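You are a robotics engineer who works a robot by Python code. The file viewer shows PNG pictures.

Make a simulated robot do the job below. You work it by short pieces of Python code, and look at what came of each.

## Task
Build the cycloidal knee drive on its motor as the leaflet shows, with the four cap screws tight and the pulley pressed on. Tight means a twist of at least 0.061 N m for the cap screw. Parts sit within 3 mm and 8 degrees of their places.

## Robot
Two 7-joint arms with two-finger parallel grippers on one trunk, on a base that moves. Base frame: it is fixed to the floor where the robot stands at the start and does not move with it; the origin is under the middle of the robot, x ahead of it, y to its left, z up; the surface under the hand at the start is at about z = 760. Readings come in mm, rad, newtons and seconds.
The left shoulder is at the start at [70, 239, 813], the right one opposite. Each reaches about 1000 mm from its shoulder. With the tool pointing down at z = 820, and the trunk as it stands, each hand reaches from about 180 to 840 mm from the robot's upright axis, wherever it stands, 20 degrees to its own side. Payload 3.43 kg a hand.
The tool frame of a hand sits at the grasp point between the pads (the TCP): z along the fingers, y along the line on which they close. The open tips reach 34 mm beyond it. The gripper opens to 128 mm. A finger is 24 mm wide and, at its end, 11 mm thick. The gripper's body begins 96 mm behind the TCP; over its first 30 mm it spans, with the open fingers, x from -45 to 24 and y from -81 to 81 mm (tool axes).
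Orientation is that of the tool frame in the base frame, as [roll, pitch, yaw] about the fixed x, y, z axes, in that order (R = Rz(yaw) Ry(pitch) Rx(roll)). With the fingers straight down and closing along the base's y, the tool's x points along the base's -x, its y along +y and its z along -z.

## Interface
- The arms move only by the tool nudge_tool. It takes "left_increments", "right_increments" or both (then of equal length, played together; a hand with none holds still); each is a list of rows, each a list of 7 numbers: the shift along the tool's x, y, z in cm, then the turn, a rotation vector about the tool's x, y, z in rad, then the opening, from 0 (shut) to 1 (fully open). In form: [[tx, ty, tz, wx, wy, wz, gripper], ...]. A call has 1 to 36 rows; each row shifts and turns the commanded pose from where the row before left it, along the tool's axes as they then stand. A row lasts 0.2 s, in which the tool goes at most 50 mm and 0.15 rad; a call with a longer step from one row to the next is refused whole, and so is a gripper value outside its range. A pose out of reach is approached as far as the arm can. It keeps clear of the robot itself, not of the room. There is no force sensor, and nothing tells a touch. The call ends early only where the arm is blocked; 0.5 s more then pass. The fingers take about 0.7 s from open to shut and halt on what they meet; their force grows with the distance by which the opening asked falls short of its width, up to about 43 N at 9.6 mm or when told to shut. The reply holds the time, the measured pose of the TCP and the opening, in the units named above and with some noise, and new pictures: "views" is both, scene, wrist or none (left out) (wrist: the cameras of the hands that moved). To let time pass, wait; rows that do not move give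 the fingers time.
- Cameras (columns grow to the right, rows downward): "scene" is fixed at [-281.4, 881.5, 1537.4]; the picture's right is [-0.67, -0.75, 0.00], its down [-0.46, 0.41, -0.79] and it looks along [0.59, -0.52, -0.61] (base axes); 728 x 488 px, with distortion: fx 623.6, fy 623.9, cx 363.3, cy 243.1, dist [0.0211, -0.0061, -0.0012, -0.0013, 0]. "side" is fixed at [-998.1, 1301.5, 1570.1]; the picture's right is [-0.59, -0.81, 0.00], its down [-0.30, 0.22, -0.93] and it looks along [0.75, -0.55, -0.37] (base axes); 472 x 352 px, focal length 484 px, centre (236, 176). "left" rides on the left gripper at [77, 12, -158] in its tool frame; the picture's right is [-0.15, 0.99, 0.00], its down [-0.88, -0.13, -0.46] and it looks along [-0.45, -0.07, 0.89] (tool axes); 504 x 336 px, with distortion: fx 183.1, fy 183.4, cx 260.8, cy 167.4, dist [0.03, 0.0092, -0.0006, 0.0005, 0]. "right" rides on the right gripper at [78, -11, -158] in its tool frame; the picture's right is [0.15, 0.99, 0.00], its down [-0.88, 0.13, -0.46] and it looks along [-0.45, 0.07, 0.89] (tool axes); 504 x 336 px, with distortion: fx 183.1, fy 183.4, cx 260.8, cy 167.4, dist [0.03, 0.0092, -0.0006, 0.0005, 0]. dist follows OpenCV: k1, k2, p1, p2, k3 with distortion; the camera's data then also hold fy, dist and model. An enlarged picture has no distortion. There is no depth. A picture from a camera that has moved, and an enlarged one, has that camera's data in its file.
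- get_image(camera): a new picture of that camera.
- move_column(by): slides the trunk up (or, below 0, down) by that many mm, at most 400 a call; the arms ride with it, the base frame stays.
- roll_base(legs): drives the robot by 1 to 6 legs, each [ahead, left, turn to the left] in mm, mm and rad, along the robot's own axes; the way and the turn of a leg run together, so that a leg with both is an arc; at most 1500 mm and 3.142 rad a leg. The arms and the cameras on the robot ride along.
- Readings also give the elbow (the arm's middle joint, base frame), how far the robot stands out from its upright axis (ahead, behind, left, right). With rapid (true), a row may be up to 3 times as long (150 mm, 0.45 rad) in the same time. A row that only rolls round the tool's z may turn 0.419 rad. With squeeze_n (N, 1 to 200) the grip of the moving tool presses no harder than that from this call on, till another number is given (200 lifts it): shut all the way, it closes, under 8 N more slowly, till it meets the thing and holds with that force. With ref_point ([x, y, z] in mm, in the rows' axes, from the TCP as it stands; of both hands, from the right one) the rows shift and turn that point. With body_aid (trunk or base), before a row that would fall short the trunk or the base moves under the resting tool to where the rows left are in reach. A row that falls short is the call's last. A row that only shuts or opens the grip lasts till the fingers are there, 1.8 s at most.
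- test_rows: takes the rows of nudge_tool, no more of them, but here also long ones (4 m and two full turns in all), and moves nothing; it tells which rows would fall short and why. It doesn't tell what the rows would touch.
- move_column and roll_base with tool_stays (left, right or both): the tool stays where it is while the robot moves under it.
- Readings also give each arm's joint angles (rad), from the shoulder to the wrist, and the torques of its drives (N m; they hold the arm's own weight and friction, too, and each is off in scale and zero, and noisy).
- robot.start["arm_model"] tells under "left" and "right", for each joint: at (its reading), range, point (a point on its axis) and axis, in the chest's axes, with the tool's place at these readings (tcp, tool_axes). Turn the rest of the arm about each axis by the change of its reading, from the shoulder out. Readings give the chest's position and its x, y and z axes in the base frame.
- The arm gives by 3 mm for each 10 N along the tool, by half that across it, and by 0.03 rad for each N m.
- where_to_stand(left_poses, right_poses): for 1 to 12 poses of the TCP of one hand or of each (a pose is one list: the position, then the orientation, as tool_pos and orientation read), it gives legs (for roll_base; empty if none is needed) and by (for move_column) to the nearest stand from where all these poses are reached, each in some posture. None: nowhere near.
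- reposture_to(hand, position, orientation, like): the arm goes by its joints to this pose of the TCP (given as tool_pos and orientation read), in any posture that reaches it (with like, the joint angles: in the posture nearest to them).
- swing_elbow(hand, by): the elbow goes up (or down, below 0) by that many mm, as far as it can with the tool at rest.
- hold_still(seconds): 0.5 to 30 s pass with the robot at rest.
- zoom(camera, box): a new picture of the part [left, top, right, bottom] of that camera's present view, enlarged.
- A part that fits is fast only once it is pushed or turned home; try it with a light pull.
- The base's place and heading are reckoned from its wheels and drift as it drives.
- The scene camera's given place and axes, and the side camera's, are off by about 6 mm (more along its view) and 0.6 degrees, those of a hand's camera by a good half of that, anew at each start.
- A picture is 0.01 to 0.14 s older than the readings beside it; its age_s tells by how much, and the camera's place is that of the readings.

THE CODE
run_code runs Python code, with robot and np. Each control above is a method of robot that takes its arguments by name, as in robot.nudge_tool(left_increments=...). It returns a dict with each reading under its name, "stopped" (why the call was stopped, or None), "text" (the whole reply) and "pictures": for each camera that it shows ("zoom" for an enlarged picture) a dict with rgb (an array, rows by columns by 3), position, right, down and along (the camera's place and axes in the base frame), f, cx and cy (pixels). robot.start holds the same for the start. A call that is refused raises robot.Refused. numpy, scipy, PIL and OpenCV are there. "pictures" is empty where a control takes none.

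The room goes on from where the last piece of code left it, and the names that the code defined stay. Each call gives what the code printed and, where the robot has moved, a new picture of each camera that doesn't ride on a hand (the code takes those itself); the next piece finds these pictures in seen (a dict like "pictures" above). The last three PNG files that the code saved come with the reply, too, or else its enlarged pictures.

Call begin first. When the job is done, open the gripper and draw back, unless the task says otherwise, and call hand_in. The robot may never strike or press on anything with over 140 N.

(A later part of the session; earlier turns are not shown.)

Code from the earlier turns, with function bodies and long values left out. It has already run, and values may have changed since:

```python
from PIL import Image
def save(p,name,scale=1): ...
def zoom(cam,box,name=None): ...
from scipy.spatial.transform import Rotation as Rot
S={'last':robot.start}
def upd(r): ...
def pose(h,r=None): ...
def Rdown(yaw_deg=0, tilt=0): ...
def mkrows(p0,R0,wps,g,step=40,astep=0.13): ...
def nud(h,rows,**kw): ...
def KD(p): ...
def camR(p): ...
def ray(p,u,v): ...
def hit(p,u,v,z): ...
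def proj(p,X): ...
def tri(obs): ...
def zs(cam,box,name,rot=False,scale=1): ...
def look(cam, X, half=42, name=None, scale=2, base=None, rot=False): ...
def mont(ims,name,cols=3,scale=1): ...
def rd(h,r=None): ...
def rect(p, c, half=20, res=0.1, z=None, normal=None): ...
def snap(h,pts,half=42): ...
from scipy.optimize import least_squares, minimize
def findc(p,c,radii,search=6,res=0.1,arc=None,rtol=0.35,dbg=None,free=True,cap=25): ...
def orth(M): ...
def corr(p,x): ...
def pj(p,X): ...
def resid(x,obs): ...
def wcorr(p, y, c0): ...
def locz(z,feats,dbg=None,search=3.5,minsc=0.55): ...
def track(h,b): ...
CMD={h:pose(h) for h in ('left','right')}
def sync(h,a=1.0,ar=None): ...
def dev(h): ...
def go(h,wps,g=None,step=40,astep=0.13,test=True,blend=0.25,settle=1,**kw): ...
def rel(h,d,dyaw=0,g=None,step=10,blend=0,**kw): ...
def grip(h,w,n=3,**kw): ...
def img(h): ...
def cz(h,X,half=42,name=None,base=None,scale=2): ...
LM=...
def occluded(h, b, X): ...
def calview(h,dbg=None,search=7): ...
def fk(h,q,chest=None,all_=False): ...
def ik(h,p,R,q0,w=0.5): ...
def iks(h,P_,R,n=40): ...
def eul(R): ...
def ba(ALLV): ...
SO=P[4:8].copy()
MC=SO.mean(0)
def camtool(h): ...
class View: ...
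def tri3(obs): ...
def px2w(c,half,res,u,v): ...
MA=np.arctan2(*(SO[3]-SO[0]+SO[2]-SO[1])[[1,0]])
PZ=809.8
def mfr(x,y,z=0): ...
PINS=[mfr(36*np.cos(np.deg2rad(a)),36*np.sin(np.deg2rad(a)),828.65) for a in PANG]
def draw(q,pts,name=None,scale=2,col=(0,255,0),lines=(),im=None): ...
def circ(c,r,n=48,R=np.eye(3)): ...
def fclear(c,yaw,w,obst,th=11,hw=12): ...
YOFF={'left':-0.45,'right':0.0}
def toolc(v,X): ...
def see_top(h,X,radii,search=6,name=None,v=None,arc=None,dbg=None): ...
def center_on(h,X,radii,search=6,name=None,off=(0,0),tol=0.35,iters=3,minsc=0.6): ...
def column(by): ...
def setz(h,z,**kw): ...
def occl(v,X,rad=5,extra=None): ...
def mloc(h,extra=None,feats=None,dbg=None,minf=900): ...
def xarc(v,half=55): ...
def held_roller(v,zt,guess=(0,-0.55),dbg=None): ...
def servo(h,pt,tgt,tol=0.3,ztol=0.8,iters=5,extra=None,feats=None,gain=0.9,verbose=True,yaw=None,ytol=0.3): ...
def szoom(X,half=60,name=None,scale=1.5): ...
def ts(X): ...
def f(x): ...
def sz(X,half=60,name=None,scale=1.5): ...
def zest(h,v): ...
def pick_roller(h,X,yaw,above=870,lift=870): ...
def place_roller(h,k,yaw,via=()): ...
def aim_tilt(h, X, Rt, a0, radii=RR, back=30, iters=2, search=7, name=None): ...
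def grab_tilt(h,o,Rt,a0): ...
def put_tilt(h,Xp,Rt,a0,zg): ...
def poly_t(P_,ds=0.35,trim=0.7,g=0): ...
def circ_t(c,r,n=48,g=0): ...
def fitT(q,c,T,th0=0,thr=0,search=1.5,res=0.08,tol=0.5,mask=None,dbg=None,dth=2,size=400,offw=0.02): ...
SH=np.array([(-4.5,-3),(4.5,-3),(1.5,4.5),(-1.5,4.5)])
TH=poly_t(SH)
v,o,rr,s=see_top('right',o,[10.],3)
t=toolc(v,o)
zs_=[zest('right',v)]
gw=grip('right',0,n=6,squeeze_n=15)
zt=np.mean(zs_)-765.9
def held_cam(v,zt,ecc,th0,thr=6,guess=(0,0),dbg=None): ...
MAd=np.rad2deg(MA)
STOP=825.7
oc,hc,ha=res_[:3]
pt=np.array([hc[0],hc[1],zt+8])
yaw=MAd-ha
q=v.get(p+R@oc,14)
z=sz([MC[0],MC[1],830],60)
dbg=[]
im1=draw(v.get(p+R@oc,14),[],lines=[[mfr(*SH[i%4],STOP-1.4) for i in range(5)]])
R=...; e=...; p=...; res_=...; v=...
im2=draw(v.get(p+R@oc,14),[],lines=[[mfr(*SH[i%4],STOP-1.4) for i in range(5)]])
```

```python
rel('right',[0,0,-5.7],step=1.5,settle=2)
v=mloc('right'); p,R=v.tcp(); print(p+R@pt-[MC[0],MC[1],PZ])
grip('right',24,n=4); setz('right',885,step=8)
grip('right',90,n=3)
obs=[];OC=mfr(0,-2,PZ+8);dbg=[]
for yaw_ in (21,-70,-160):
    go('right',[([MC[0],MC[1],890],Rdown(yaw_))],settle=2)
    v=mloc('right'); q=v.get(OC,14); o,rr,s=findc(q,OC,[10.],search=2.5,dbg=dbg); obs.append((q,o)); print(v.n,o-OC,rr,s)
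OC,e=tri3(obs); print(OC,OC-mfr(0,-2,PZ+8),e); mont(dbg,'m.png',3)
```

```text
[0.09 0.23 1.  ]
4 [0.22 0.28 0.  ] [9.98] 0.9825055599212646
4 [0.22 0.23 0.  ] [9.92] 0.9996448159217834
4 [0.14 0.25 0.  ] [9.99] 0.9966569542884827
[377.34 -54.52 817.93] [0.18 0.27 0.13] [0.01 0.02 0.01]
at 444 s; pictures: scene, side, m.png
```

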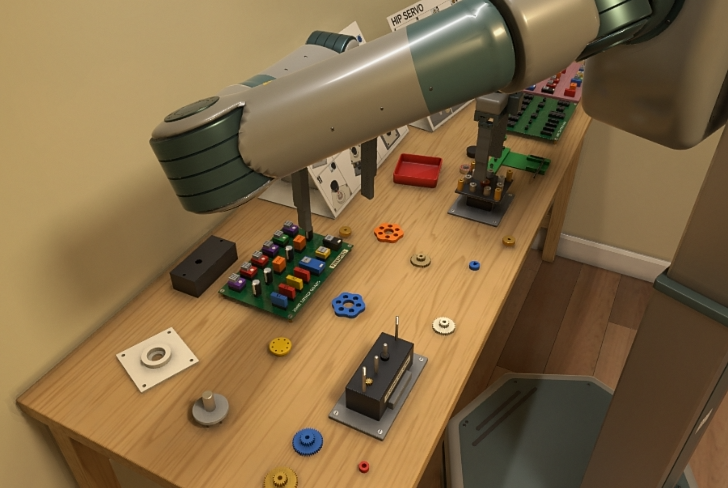

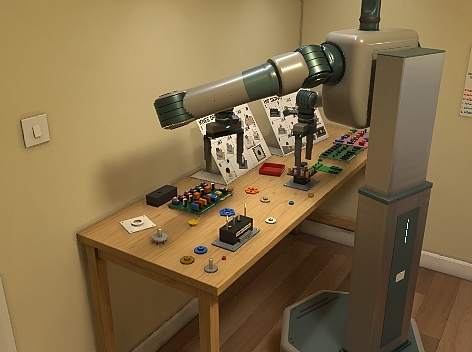

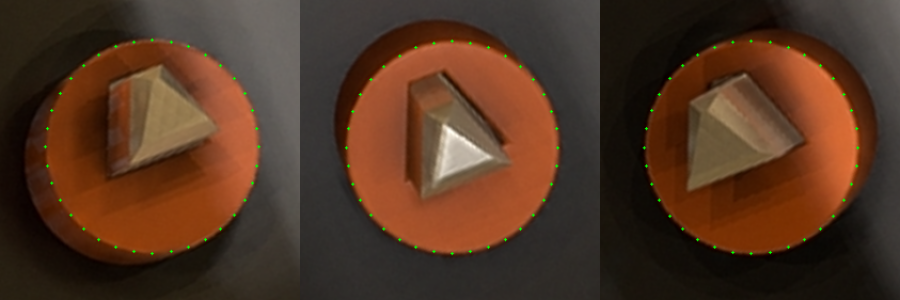

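```python
PZ=809.9
def touch_test(h,k,yaw):
    grip(h,0,n=5,squeeze_n=15)
    go(h,[([SO[k][0],SO[k][1],890],Rdown(yaw)),([SO[k][0],SO[k][1],873],Rdown(yaw))],step=20,settle=2)
    v=mloc(h); z0=v.tcp()[0][2]; c0=CMD[h][0][2]
    rel(h,[0,0,870.5-z0],settle=2)
    for i in range(8):
        v=mloc(h); z=v.tcp()[0][2]; print(round(CMD[h][0][2]-c0+z0,2),round(z,2),'tip len if touching',round(z-833.4,2),v.n,pose(h)[0][2],S['last'][h+'_joint torques'][:4])
        if z-(CMD[h][0][2]-c0+z0)>1.8: break
        rel(h,[0,0,-0.8],settle=2)
    setz(h,895)
touch_test('right',3,-24)
```

```text
870.5 869.79 tip len if touching 36.39 3 869.8 [21.27, 0.15, 7.66, 3.14]
869.7 869.27 tip len if touching 35.87 3 869.4 [21.34, 0.25, 7.44, 2.99]
868.9 869.31 tip len if touching 35.91 3 869.4 [21.34, 0.28, 7.52, 2.46]
868.1 869.29 tip len if touching 35.89 3 869.4 [20.64, 0.43, 7.06, 2.39]
867.3 869.3 tip len if touching 35.9 3 869.4 [19.95, 0.31, 6.61, 1.87]
at 459 s; pictures: scene, side, 1188_zoom.png, 1189_zoom.png, 1190_zoom.png
```

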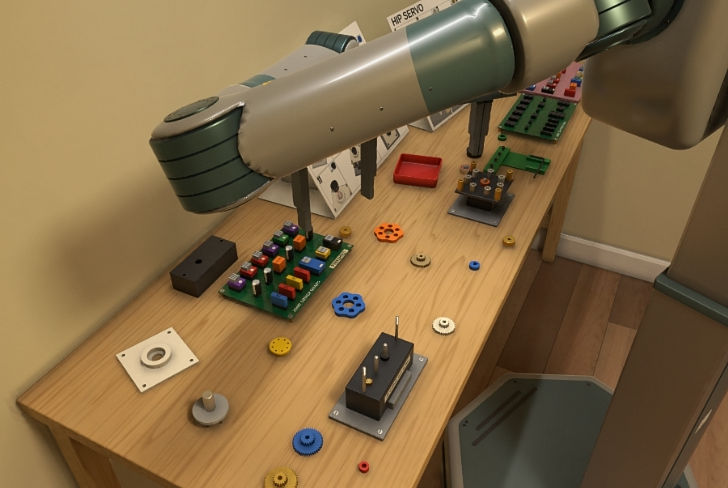

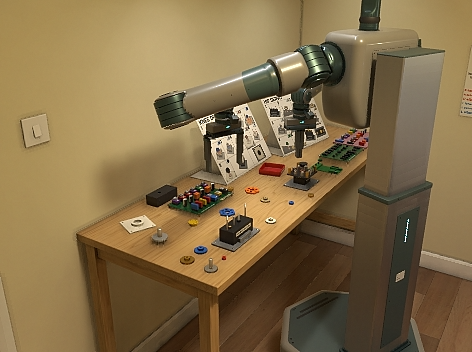

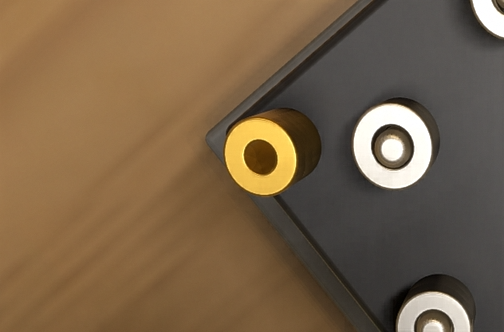

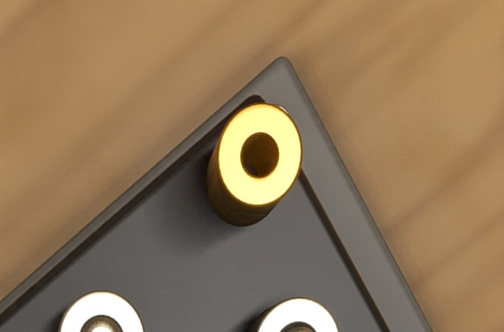

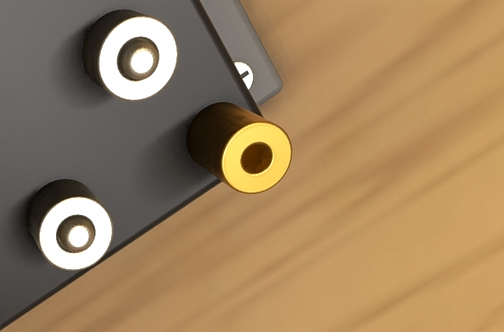

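```python
TIP={'right':35.9}
go('right',[([400,-200,950],Rdown(-24)),([420,-380,980],Rdown(-24))],g=1.0)
sync('left',0.5)
go('left',[([400,100,930],Rdown(-24))],g=0)
touch_test('left',3,-24)
X=np.array([438.6,168.9,765.9])
go('left',[([400,50,910],Rdown(-10)),([X[0]+50,X[1]+15,880],Rdown(21))],g=100/128,settle=2)
v=View('left'); q=v.zoom(X,42,'z1.png'); o,rr,s=findc(q,X,[10.4],search=6); print(o,rr,s)
Image.fromarray(rect(q,o,36,0.08)).save('m.png')
```

```text
870.5 869.78 tip len if touching 36.38 3 869.8 [22.27, -4.06, 8.87, 4.55]
869.7 870.28 tip len if touching 36.88 3 870.1 [21.44, -4.56, 8.1, 3.61]
868.9 869.63 tip len if touching 36.23 3 869.7 [21.2, -4.4, 8.71, 3.39]
868.1 869.62 tip len if touching 36.22 3 869.7 [21.06, -4.23, 7.8, 2.63]
867.3 869.64 tip len if touching 36.24 3 869.7 [20.35, -3.63, 7.18, 3.01]
[436.   169.15 765.9 ] [10.44] 0.9999964237213135
at 480 s; pictures: scene, side, z1.png, m.png
```

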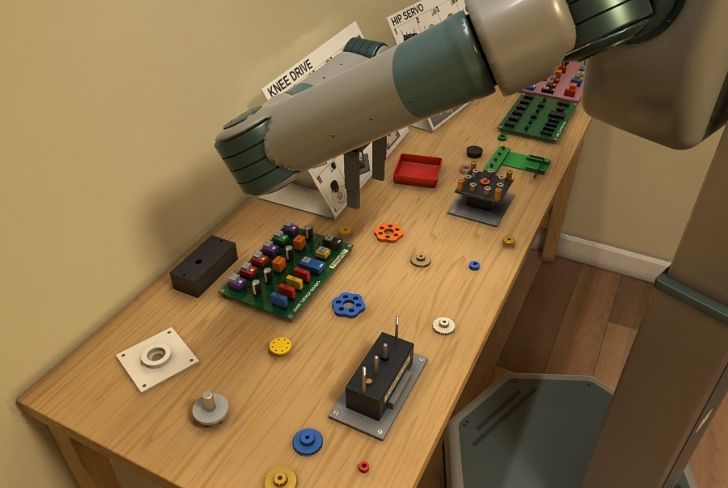

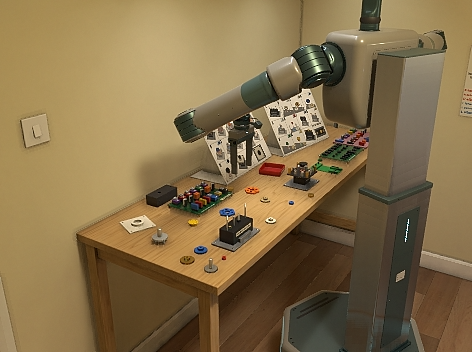

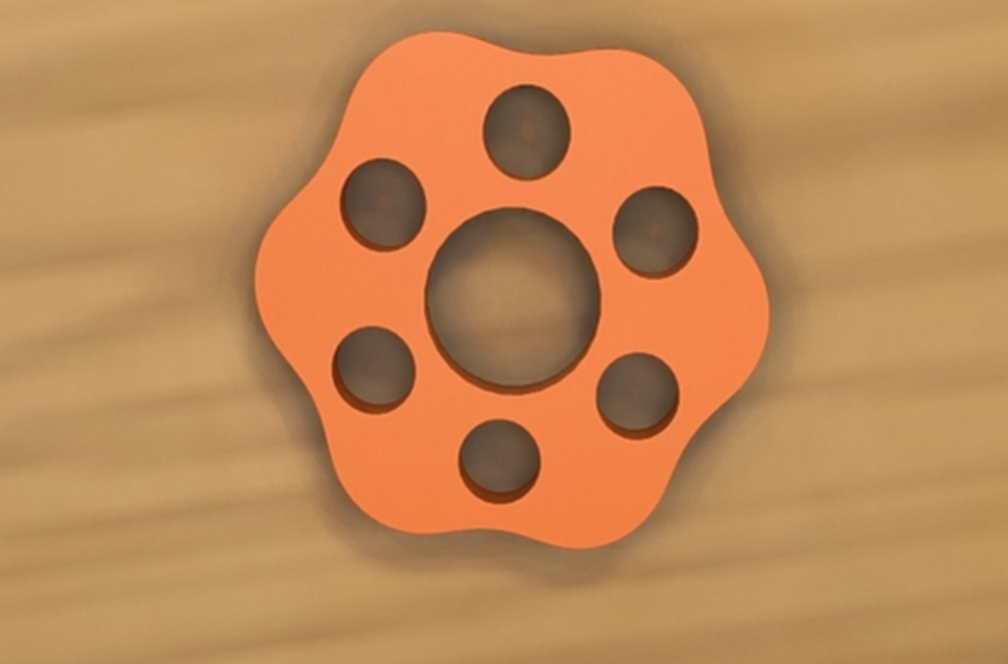

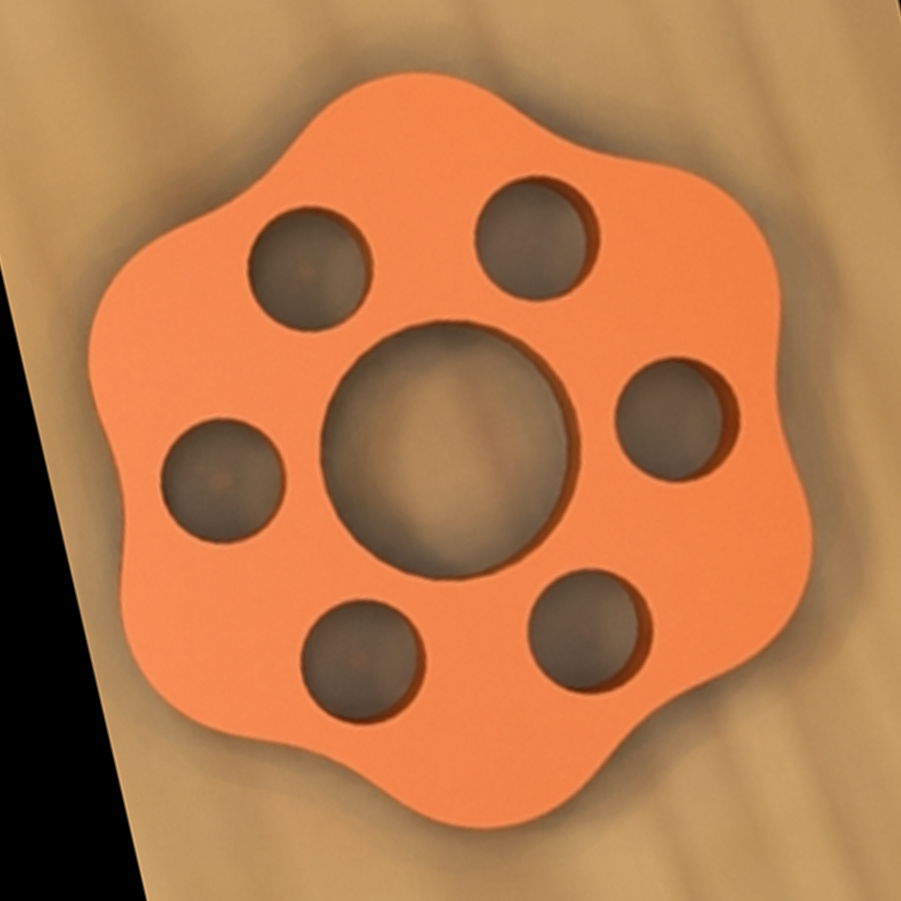

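```python
TIP['left']=36.25
def cyc(n=240,clr=0.0,Rp=36,e=2,rr=7,N=7):
    t=np.linspace(0,2*np.pi,n,endpoint=False)
    P_=np.c_[Rp*np.cos(t)-e*np.cos(N*t),Rp*np.sin(t)-e*np.sin(N*t)]
    D=np.c_[-Rp*np.sin(t)+e*N*np.sin(N*t),Rp*np.cos(t)-e*N*np.cos(N*t)]; D/=np.linalg.norm(D,axis=1)[:,None]
    Nn=np.c_[D[:,1],-D[:,0]]
    return np.c_[P_-Nn*(rr+clr),Nn,np.zeros(n)]   # valley at angle 0
dbg=[]
TD=cyc(180,0.55)
c_,a_,off,s=fitT(q,o,TD,0,30,search=1,dbg=dbg,size=700); print(c_,a_,off,s)
for k in range(6):
    X=c_+18.3*np.array([np.cos(np.deg2rad(a_+3+60*k)),np.sin(np.deg2rad(a_+3+60*k)),0]); oh,rh,sh=findc(q,X,[5.],search=1.5); d=oh-c_
    print(np.hypot(*d[:2]).round(2),((np.rad2deg(np.arctan2(d[1],d[0]))-a_+30)%60-30).round(2),rh)
mont(dbg,'m.png',1)
ODISC=(c_,a_)
RC=[PINS[k][:2]+d for k,d in enumerate([[.25,-.07],[.1,.1],[.2,-.17],[-.11,-.11],[-.11,-.14],[.29,-.1],[-.14,-.2]])]
prof=cyc(1440,0.55-off[0])[:,:2]
def meshclear(c,a,RC=RC):
    P_=Rot.from_euler('z',a,degrees=True).apply(np.c_[prof,np.zeros(len(prof))])[:,:2]+np.array(c)[:2]
    return np.array([np.linalg.norm(P_-r_,axis=1).min()-7 for r_ in RC])
for da in (-3,-2,-1,0,1,2,3): print(da,meshclear(OC,MAd-90+da))
```

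```text
[436.   169.16 765.9 ] 7.697895149355211 [-0.06] 1.0
18.31 -0.03 [5.02]
18.31 -0.04 [5.02]
18.31 -0.0 [5.02]
18.32 0.01 [5.03]
18.32 -0.06 [5.02]
18.32 -0.03 [5.02]
-3 [ 0.72  1.06  0.83  0.51  0.37 -0.04  0.52]
-2 [0.84 0.89 0.63 0.41 0.39 0.11 0.73]
-1 [0.92 0.71 0.45 0.32 0.43 0.27 0.94]
0 [0.94 0.51 0.27 0.24 0.49 0.43 1.15]
1 [0.91 0.3  0.1  0.18 0.55 0.61 1.35]
2 [ 0.82  0.1  -0.06  0.12  0.63  0.8   1.53]
3 [ 0.69 -0.11 -0.21  0.08  0.71  0.99  1.7 ]
at 480 s; pictures: m.png
```

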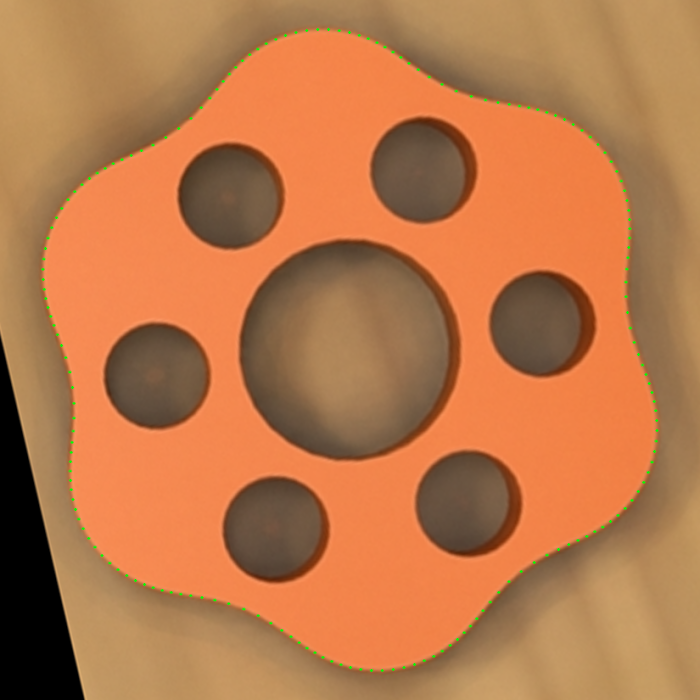

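```python
def disc_holes(q,c,a,hoff=0,search=1.5,dbg=None,Rh=18.31,vis=None):
    P_=[];Q=[]
    for k in range(6):
        u=np.array([np.cos(np.deg2rad(hoff+60*k)),np.sin(np.deg2rad(hoff+60*k)),0])
        X=np.array(c)+Rh*Rot.from_euler('z',a,degrees=True).apply(u)
        if vis is not None and not vis(X): continue
        oh,rh,sh=findc(q,X,[5.02],search=search,dbg=dbg,res=0.08)
        if sh>0.6: P_.append(oh[0]+1j*oh[1]); Q.append(u[0]+1j*u[1])
    P_=np.array(P_);Q=np.array(Q); A=np.c_[np.ones(len(Q)),Q]; x=np.linalg.lstsq(A,P_,rcond=None)[0]
    return np.array([x[0].real,x[0].imag,c[2]]),np.rad2deg(np.angle(x[1])),abs(x[1]),len(Q),np.abs(A@x-P_).max()
def see_disc(v,c,a,hoff=0,search=3):
    q=v.get(c,30); o,rr,s=findc(q,c,[10.42],search=search)
    return disc_holes(q,o,a,hoff,vis=lambda X:not occl(v,X,2.0))
yawg=7.7-30
c_,a_=ODISC
go('left',[([c_[0],c_[1],860],Rdown(yawg)),([c_[0],c_[1],815],Rdown(yawg))],g=68/128,step=20,settle=2)
for i in range(2):
    v=View('left'); c_,a_,Rh,n,e=see_disc(v,c_,a_); p,R=v.tcp(); d=c_-(p+R@[0,YOFF['left'],0]); d[2]=0
    yw=np.rad2deg(np.arctan2(-R[1,0],-R[0,0])); dy=(a_-30-yw+30)%60-30
    print(c_,a_,Rh,n,e,d,dy); rel('left',d,dyaw=dy,settle=2)
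sync('left',0.3,0.2); setz('left',797,step=6,settle=2)
for i in range(7):
    v=View('left'); c2,a2,Rh,n,e=see_disc(v,c_,a_); p,R=v.tcp(); cam=v.base['position']
    print(round(CMD['left'][0][2],2),pose('left')[0][2],p[2].round(2),'R/h',round(Rh/(cam[2]-c2[2])*1000,3),n,round(e,3),toolc(v,c2))
    if pose('left')[0][2]-CMD['left'][0][2]>2.2: break
    rel('left',[0,0,-1],settle=2)
draw(v.get(c_,30),[],'z1.png');
```

```text
[436.9  169.19 765.9 ] 7.6083741462843815 18.326160422088225 6 0.01197781219611124 [1.43 1.44 0.  ] -0.2509070975710408
[437.17 169.65 765.9 ] 7.489854523632096 18.328978027254923 6 0.009551939676703123 [0.14 0.44 0.  ] 0.11413663483676473
797.0 796.8 797.19 R/h 94.451 6 0.016 [ 0.23 -1.21 31.29]
796.0 796.3 795.13 R/h 94.983 6 0.012 [ 0.79 -1.08 29.24]
795.0 795.2 795.92 R/h 95.098 6 0.009 [ 0.39 -1.27 30.02]
794.0 794.7 794.27 R/h 95.641 6 0.013 [-0.14 -1.68 28.36]
793.0 794.3 793.88 R/h 95.944 6 0.013 [ 0.06 -1.59 27.98]
792.0 794.2 793.88 R/h 95.938 6 0.014 [ 0.06 -1.59 27.98]
at 489 s; pictures: scene, side, z1.png
```

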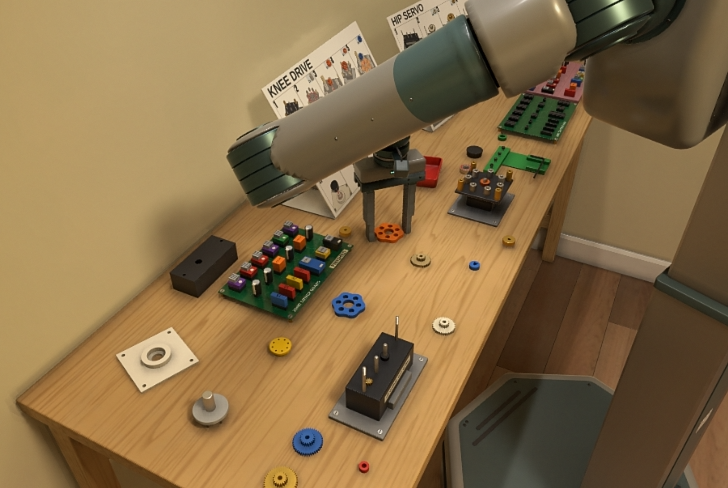

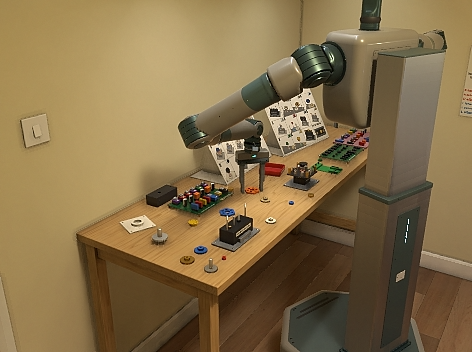

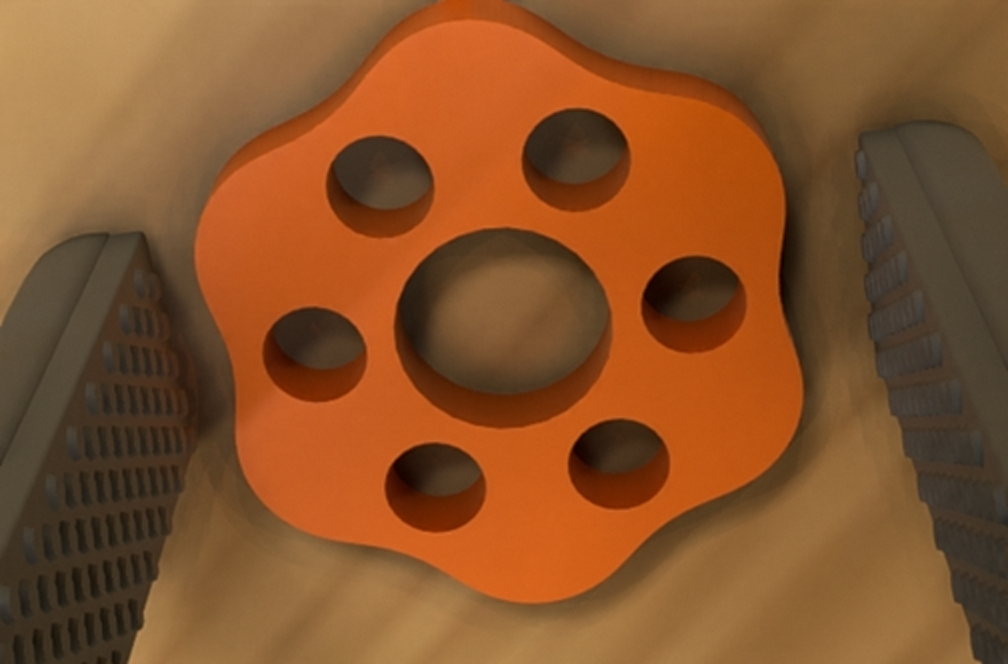

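```python
RH=95.94e-3*(28.25-camtool('left')[0][2]); print('RH',RH)
def pnp(obs,model,c0,R0,wt=0.0):
    """obs: (q,uv); model pts; returns c,R,rms"""
    def f(x):
        R=Rot.from_rotvec(x[3:]).as_matrix()@R0; out=[]
        for (q,uv),m in zip(obs,model):
            w,d=pj(q,x[:3]+R@m); out+=list((w-uv)*d/q['f'])
        return np.r_[out,wt*x[3:5]]
    s=least_squares(f,np.r_[c0,0,0,0],loss='soft_l1',f_scale=0.05)
    return s.x[:3],Rot.from_rotvec(s.x[3:]).as_matrix()@R0,np.sqrt(np.mean(s.fun[:-2]**2))
def Rz(a): return Rot.from_euler('z',a,degrees=True).as_matrix()
def yawof(R): return np.rad2deg(np.arctan2(-R[1,0],-R[0,0]))
def disc_pose(v,c,a,hoff=0,search=2.5,wt=0.0,dbg=None,centre=True):
    q=v.get(c,25); obs=[];model=[]
    o,rr,s=findc(q,c,[10.42],search=search,res=0.08,dbg=dbg)
    if s>0.6 and centre: obs.append((q,pj(q,o)[0])); model.append(np.zeros(3))
    if s<0.6: o=np.array(c)
    for k in range(6):
        m=RH*np.array([np.cos(np.deg2rad(hoff+60*k)),np.sin(np.deg2rad(hoff+60*k)),0]); X=o+Rz(a)@m
        oh,rh,sh=findc(q,X,[5.02],search=1.5,res=0.08,dbg=dbg)
        if sh>0.6: obs.append((q,pj(q,oh)[0])); model.append(m)
    c2,R2,e=pnp(obs,model,o,Rz(a),wt)
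    return c2,R2,e,len(obs)
def disc_in_tool(v,ct,arel,hoff=0,wt=0.0,dbg=None):
    p,R=v.tcp(); c2,R2,e,n=disc_pose(v,p+R@ct,arel+yawof(R),hoff,wt=wt,dbg=dbg)
    a=np.rad2deg(np.arctan2(R2[1,0],R2[0,0]))-yawof(R)
    return R.T@(c2-p),(a-arel+180)%360-180+arel,np.rad2deg((R.T@R2)[:2,2]),round(e,3),n
setz('left',799.2,step=3,settle=2)
for i in range(4):
    v=View('left'); ct,ar,tl,e,n=disc_in_tool(v,[0,-1,33],30,wt=30); print(ct,ar,tl,e,n)
    d=ct-[0,YOFF['left'],33.1]
    if abs(d[1])<0.4 and abs(d[2])<0.3 and abs(d[0])<0.8: break
    rel('left',v.tcp()[1]@d*0.9,settle=2)
print(grip('left',0,n=7,squeeze_n=18))
v=View('left'); print(disc_in_tool(v,ct,30))
rel('left',[0,0,20],step=4,settle=2)
dbg=[];v=View('left'); ct,ar,tl,e,n=disc_in_tool(v,ct,30,dbg=dbg); print(ct,ar,tl,e,n); draw(v.c(v.zs[-1]),[],'z1.png');
```

```text
RH 18.27247456891886
[-0.2  -1.13 33.95] 30.066658344269797 [ 0.3  -0.01] 0.005 7
[-0.13 -0.88 33.19] 30.048190665507633 [ 0.28 -0.04] 0.004 7
55.2
(array([-0.31, -0.44, 32.86]), np.float64(30.077524725425377), array([ 0.31, -0.11]), np.float64(0.002), 7)
[-0.28 -0.45 32.81] 30.06341071727104 [ 0.28 -0.1 ] 0.005 7
at 495 s; pictures: scene, side, z1.png
```

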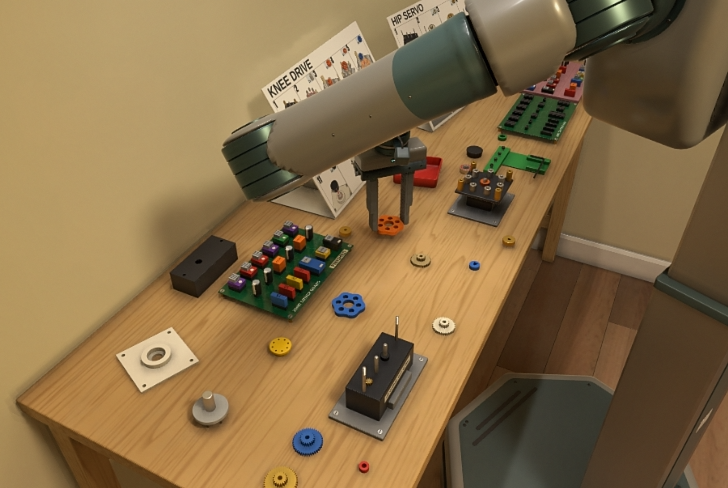

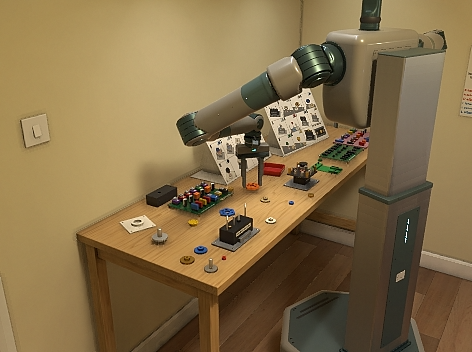

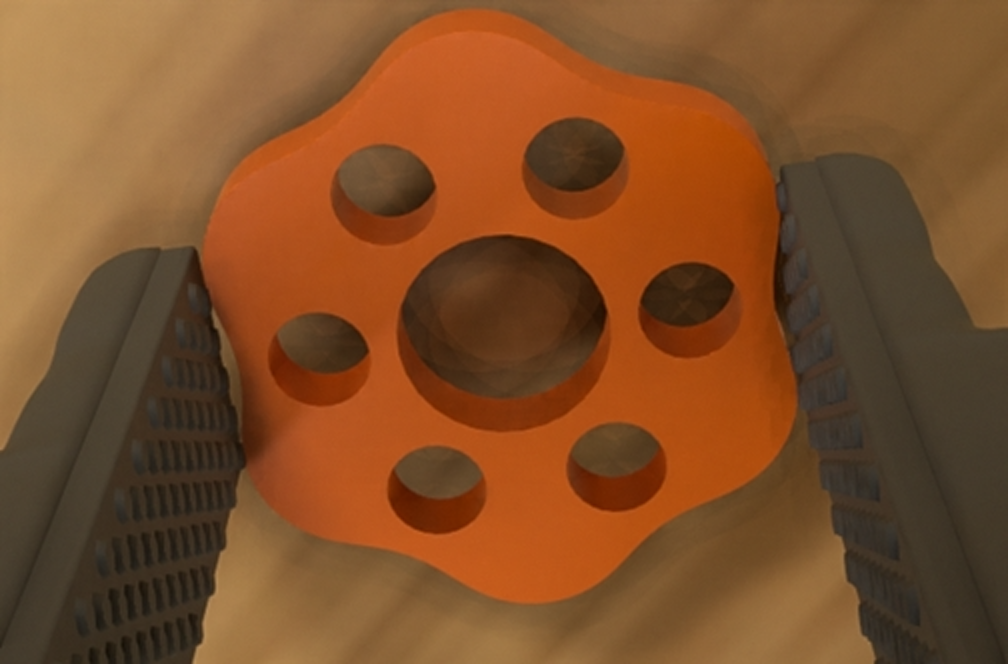

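```python
def best_mesh(cam,a0,RC=RC):
    f=lambda x:-min(meshclear(x[:2],x[2],RC).min()+0.05,0.42-np.linalg.norm(x[:2]-cam[:2])+0.05)
    x0=np.r_[cam[:2],a0]
    s=minimize(f,x0,method='Nelder-Mead',options=dict(initial_simplex=[x0,x0+[.2,0,0],x0+[0,.2,0],x0+[0,0,1]])); return s.x,-s.fun
xb,cl=best_mesh(OC,MAd-90); print(xb,cl,xb[:2]-OC[:2],meshclear(xb[:2],xb[2]))
yaw=xb[2]+60-ar; pt=ct+[0,0,8]; ex=[(ct[2],31,ct[:2])]
go('left',[([CMD['left'][0][0],CMD['left'][0][1],895],None),([xb[0],xb[1],895],Rdown(yaw)),([xb[0],xb[1],831+pt[2]],Rdown(yaw))],step=20,settle=2)
v,d=servo('left',pt,[xb[0],xb[1],827.2],tol=0.15,ztol=0.5,yaw=Rdown(yaw),ytol=0.4,iters=9,gain=0.75,extra=ex)
p,R=v.tcp(); print('tilt',np.rad2deg(R[:2,2]),disc_in_tool(v,ct,30))
q=v.zoom(MC,65); draw(q,PINS,'z1.png');
```

```text
[377.37 -54.58 -69.87] 0.4058905070816071 [ 0.03 -0.06] [0.87 0.62 0.42 0.36 0.51 0.36 0.99]
  servo n 3 0.019 d [-0.17 -0.41 -5.03] 0.01
  servo n 3 0.021 d [0.5  0.84 0.57] 0.04
  servo n 3 0.03 d [-0.18  0.35  0.78] 0.02
  servo n 3 0.015 d [ 0.16 -0.16 -0.22] 0.01
  servo n 3 0.009 d [-0.03  0.   -0.51] 0.01
  servo n 3 0.013 d [-0.19  0.17 -0.64] 0.01
  servo n 3 0.017 d [-0.01  0.22  0.43] 0.02
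  servo n 3 0.017 d [0.12 0.07 0.57] 0.01
  servo n 3 0.015 d [-0.09  0.29 -0.52] 0.01
tilt [ 0.03 -0.34] (array([-0.3 , -0.44, 32.82]), np.float64(30.054102815074202), array([ 0.25, -0.05]), np.float64(0.005), 7)
at 505 s; pictures: scene, side, z1.png
```

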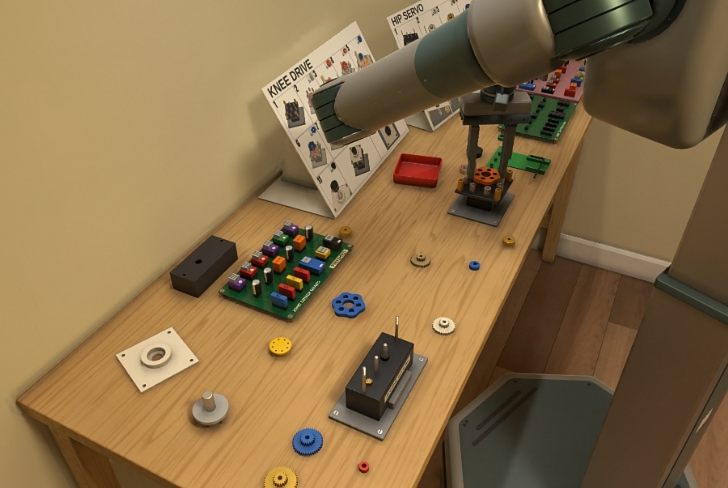

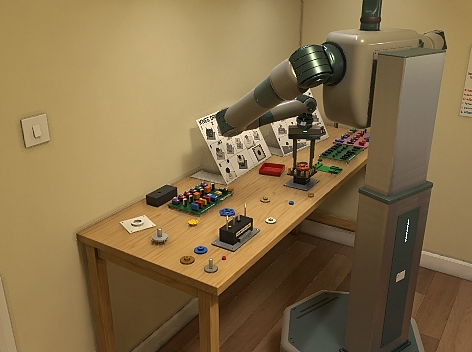

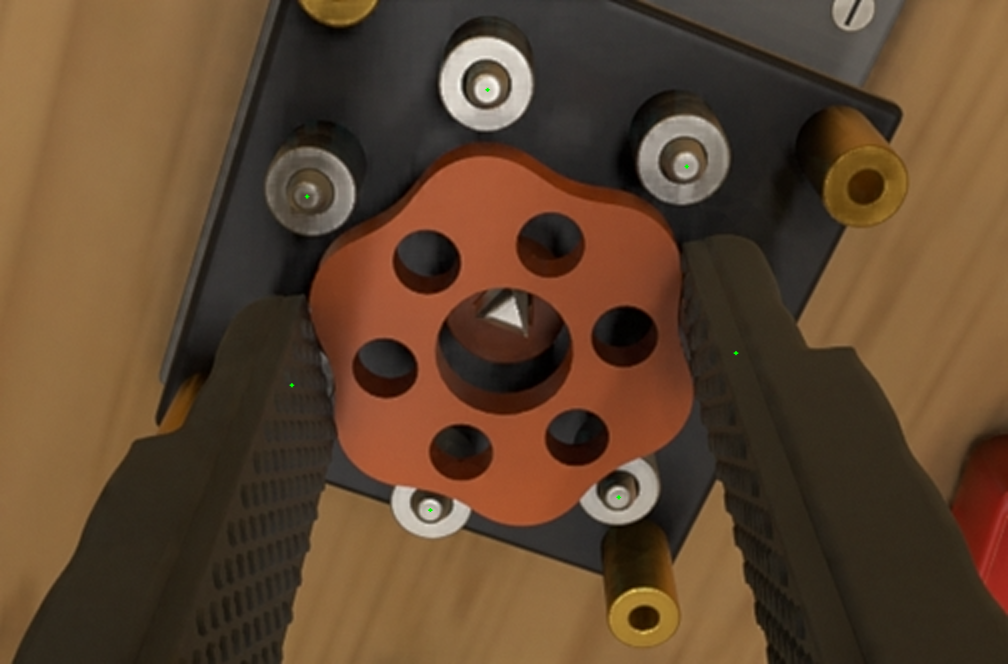

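```python
rel('left',[-0.03,0.2,-1.8],step=0.9,settle=2)
v,d=servo('left',pt,[xb[0],xb[1],824.7],tol=0.16,ztol=0.4,iters=8,gain=0.6,extra=ex)
print(disc_in_tool(v,ct,30))
q=v.zoom(MC,65); draw(q,PINS,'z1.png');
```

```text
servo n 3 0.022 d [-0.08 -0.42 -1.72] 0
  servo n 3 0.024 d [-0.07  0.16  0.29] 0
  servo n 3 0.024 d [-0.25  0.39  0.15] 0
  servo n 3 0.019 d [ 0.35 -0.09 -0.07] 0
  servo n 3 0.022 d [ 0.   -0.28  0.26] 0
  servo n 3 0.018 d [-0.12 -0.37  0.26] 0
  servo n 3 0.028 d [-0.41 -0.61  0.24] 0
  servo n 3 0.032 d [-0.44 -0.23  0.12] 0
(array([-0.3 , -0.44, 32.82]), np.float64(30.06137592332186), array([ 0.26, -0.06]), np.float64(0.005), 7)
at 511 s; pictures: scene, side, z1.png
```

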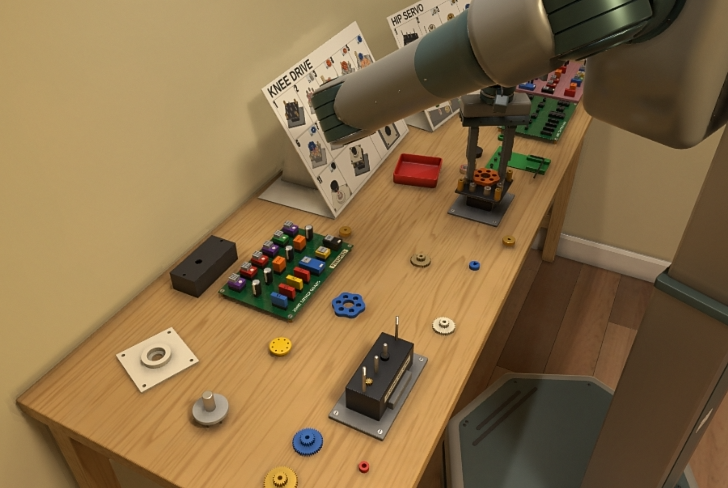

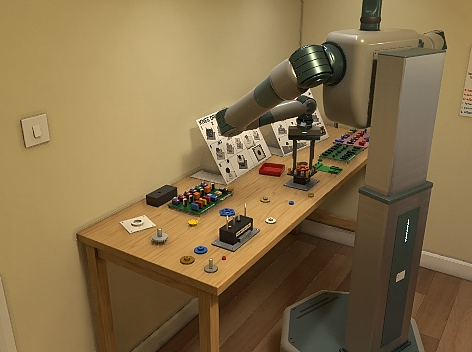

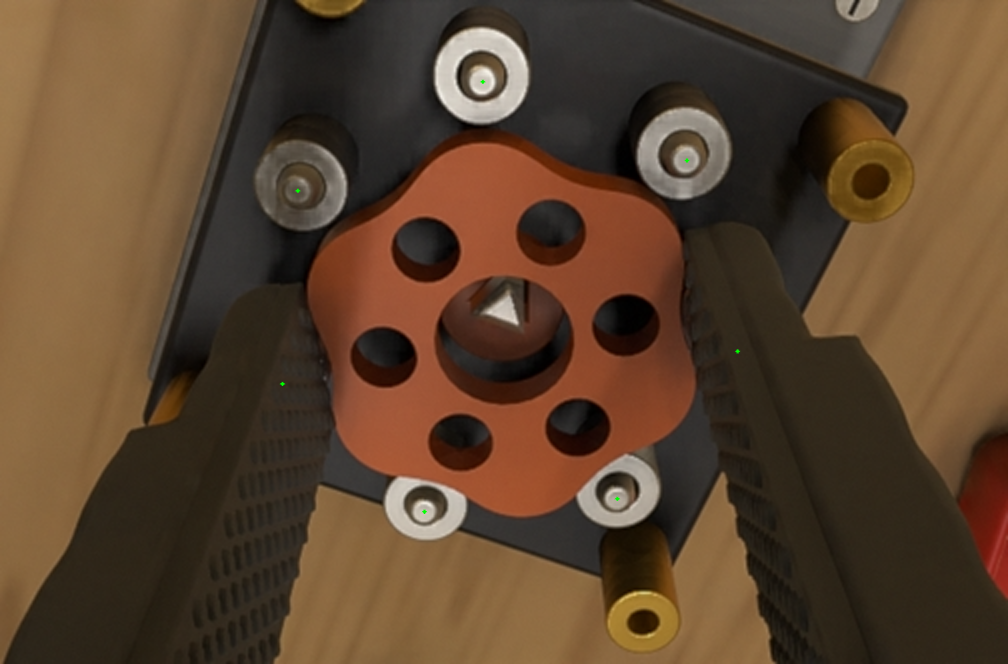

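```python
v,d=servo('left',pt,[xb[0],xb[1],824.6],tol=0.17,ztol=0.5,iters=12,gain=0.5,extra=ex)
if np.linalg.norm(d[:2])<0.17:
    print(grip('left',61,n=3))
    v=mloc('left',extra=ex); print(v.tcp()[0]+v.tcp()[1]@pt-[xb[0],xb[1],824.6])
    setz('left',890,step=6,settle=2)
    v=mloc('left'); c2,R2,e,n=disc_pose(v,[xb[0],xb[1],817.9],xb[2],search=4); print(c2,c2-OC,np.rad2deg(R2[:2,2]),np.rad2deg(np.arctan2(R2[1,0],R2[0,0])),e,n)
    q=v.zoom(MC,65,'z1.png')
    z=sz([MC[0],MC[1],825],60); Image.fromarray(z['rgb']).crop((214,120,514,360)).resize((1200,960),Image.LANCZOS).save('z2.png')
```

```text
servo n 3 0.03 d [-0.44 -0.23  0.02] 0
  servo n 3 0.031 d [ 0.09  0.71 -0.18] 0
  servo n 3 0.009 d [0.39 0.66 0.28] 0
  servo n 3 0.017 d [ 0.47 -0.72  0.18] 0
  servo n 3 0.019 d [ 0.36 -0.68  0.13] 0
  servo n 3 0.029 d [ 0.2  -0.43 -0.06] 0
  servo n 3 0.035 d [ 0.67  0.53 -0.31] 0
  servo n 3 0.028 d [ 0.54  0.38 -0.19] 0
  servo n 3 0.027 d [-0.15  0.03 -0.31] 0
63.1
[ 0.43 -0.26  0.6 ]
[377.03 -54.2  818.56] [-0.31  0.32  0.64] [-0.06  0.01] -69.87390013445106 0.012143969845409643 7
at 519 s; pictures: scene, side, z1.png, z2.png
```

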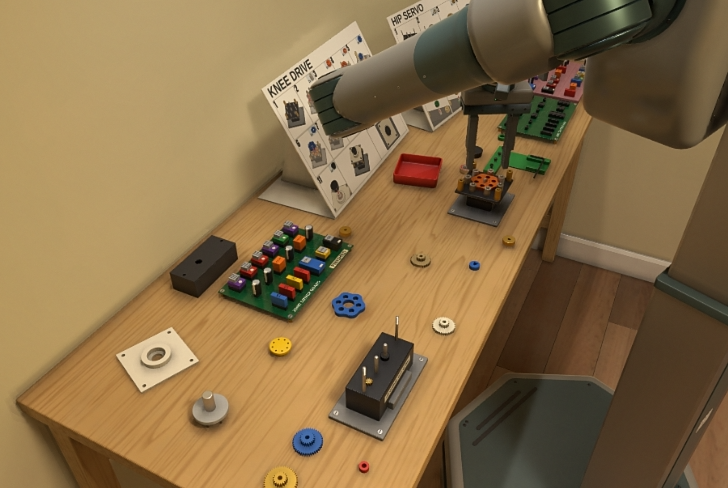

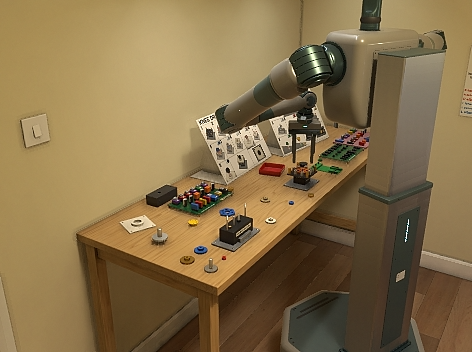

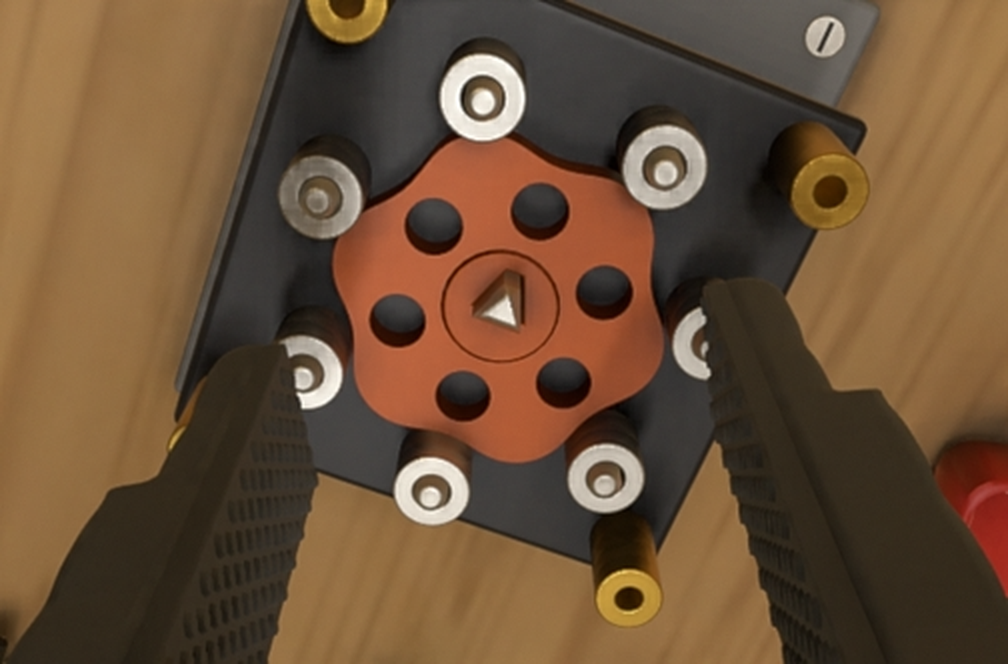

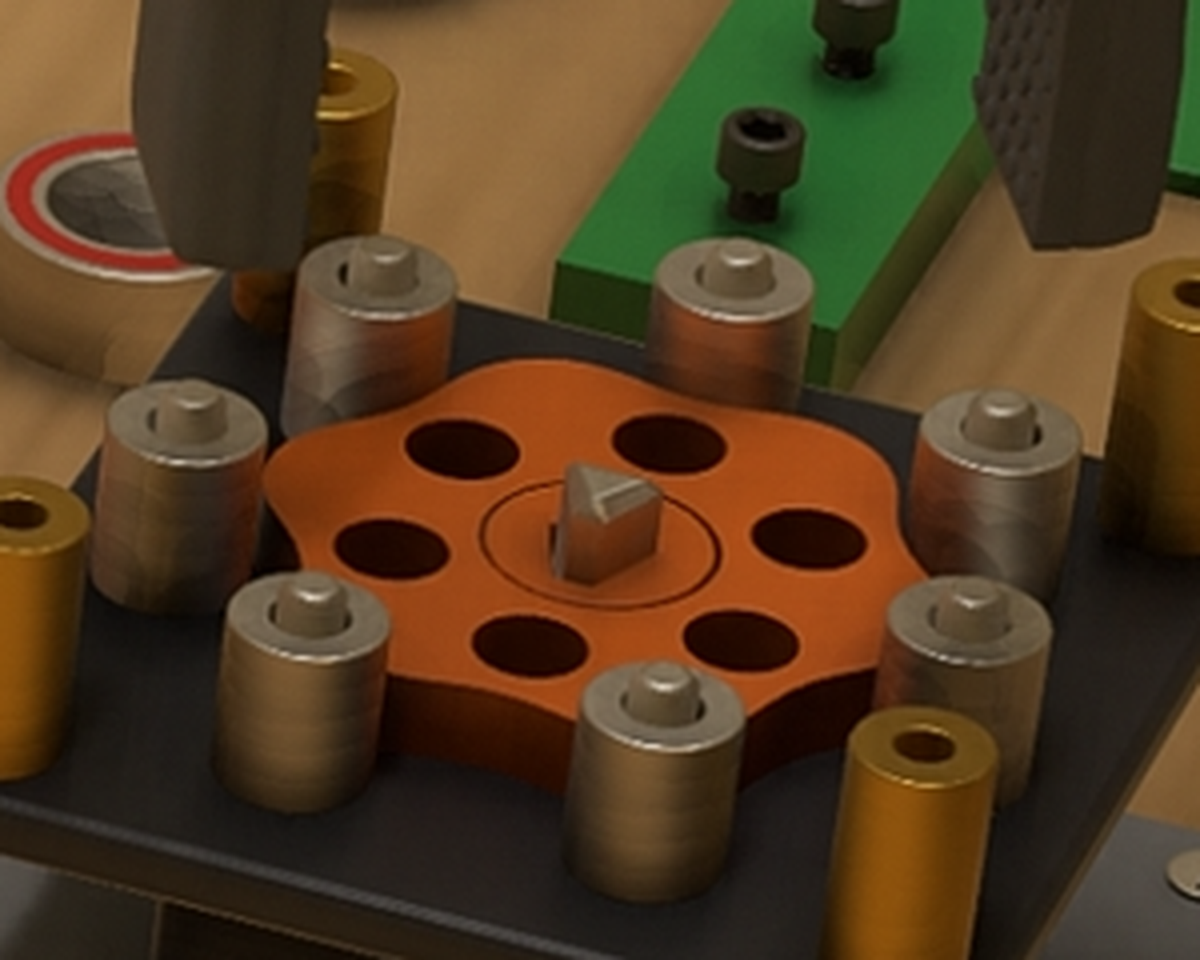

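```python
RH=18.32
v=mloc('left'); ODP=disc_pose(v,[xb[0],xb[1],817.9],xb[2]); print(ODP[0],np.rad2deg(np.arctan2(ODP[1][1,0],ODP[1][0,0])))
X=LM['bcam'][0]
go('left',[([360,20,890],Rdown(-60)),([280,95,860],Rdown(-85)),([X[0],X[1],825],Rdown(-85))],g=34/128,step=25,settle=2)
v,o=center_on('left',X,[10.],search=4,iters=1)
dbg=[]; hc,ha,off,s=fitT(v.get(o,14),o,TH,0,180,search=3,dbg=dbg,dth=3); print(hc,ha,off+0.3,s,Rz(-ha)@(o-hc))
p,R=v.tcp(); d=o-(p+R@[0,YOFF['left'],0]); d[2]=0
rel('left',d,dyaw=ha-90-yawof(R),settle=2)
sync('left',0.3,0.2); setz('left',797,step=8,settle=2)
v,o,rr,s=see_top('left',o,[10.],3); t=toolc(v,o); print(t,s,rr); zs_=[zest('left',v)]
if abs(t[1]-YOFF['left'])>0.7: rel('left',v.tcp()[1]@[0,t[1]-YOFF['left'],0],settle=2)
gw=grip('left',0,n=6,squeeze_n=15)
v=View('left'); zs_.append(zest('left',v)); zt=np.mean(zs_)-765.9; print(gw,zs_,zt)
setz('left',830,step=10,settle=2)
v=View('left'); res_=held_cam(v,zt,2,90,guess=(0,-.5),dbg=dbg); print(res_)
mont(dbg,'m.png',3); draw(v.c(v.zs[-1]),[],'z1.png');
```

```text
[377.17 -54.37 817.95] -69.87838033240828
 centre [252.55 121.02 765.95] [9.97] 0.98 tcp [252.17 120.33 825.19] d [0.93 0.74 0.  ]
[252.74 119.01 765.95] 6.009391595159798 [0.24] 1.0 [0.03 2.02 0.  ]
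[-0.85 -0.43 31.11] 0.9101622104644775 [9.98]
19.0 [np.float64(797.3782841769789), np.float64(796.9872884187952)] 31.282786297887128
(array([-1.55, -0.48, 31.28]), array([-3.51, -0.47, 31.27]), np.float64(90.01656986422134), np.float64(0.3089523508479635), 0.831193208694458, 0.9701492537313433)
at 528 s; pictures: scene, side, m.png, z1.png
```

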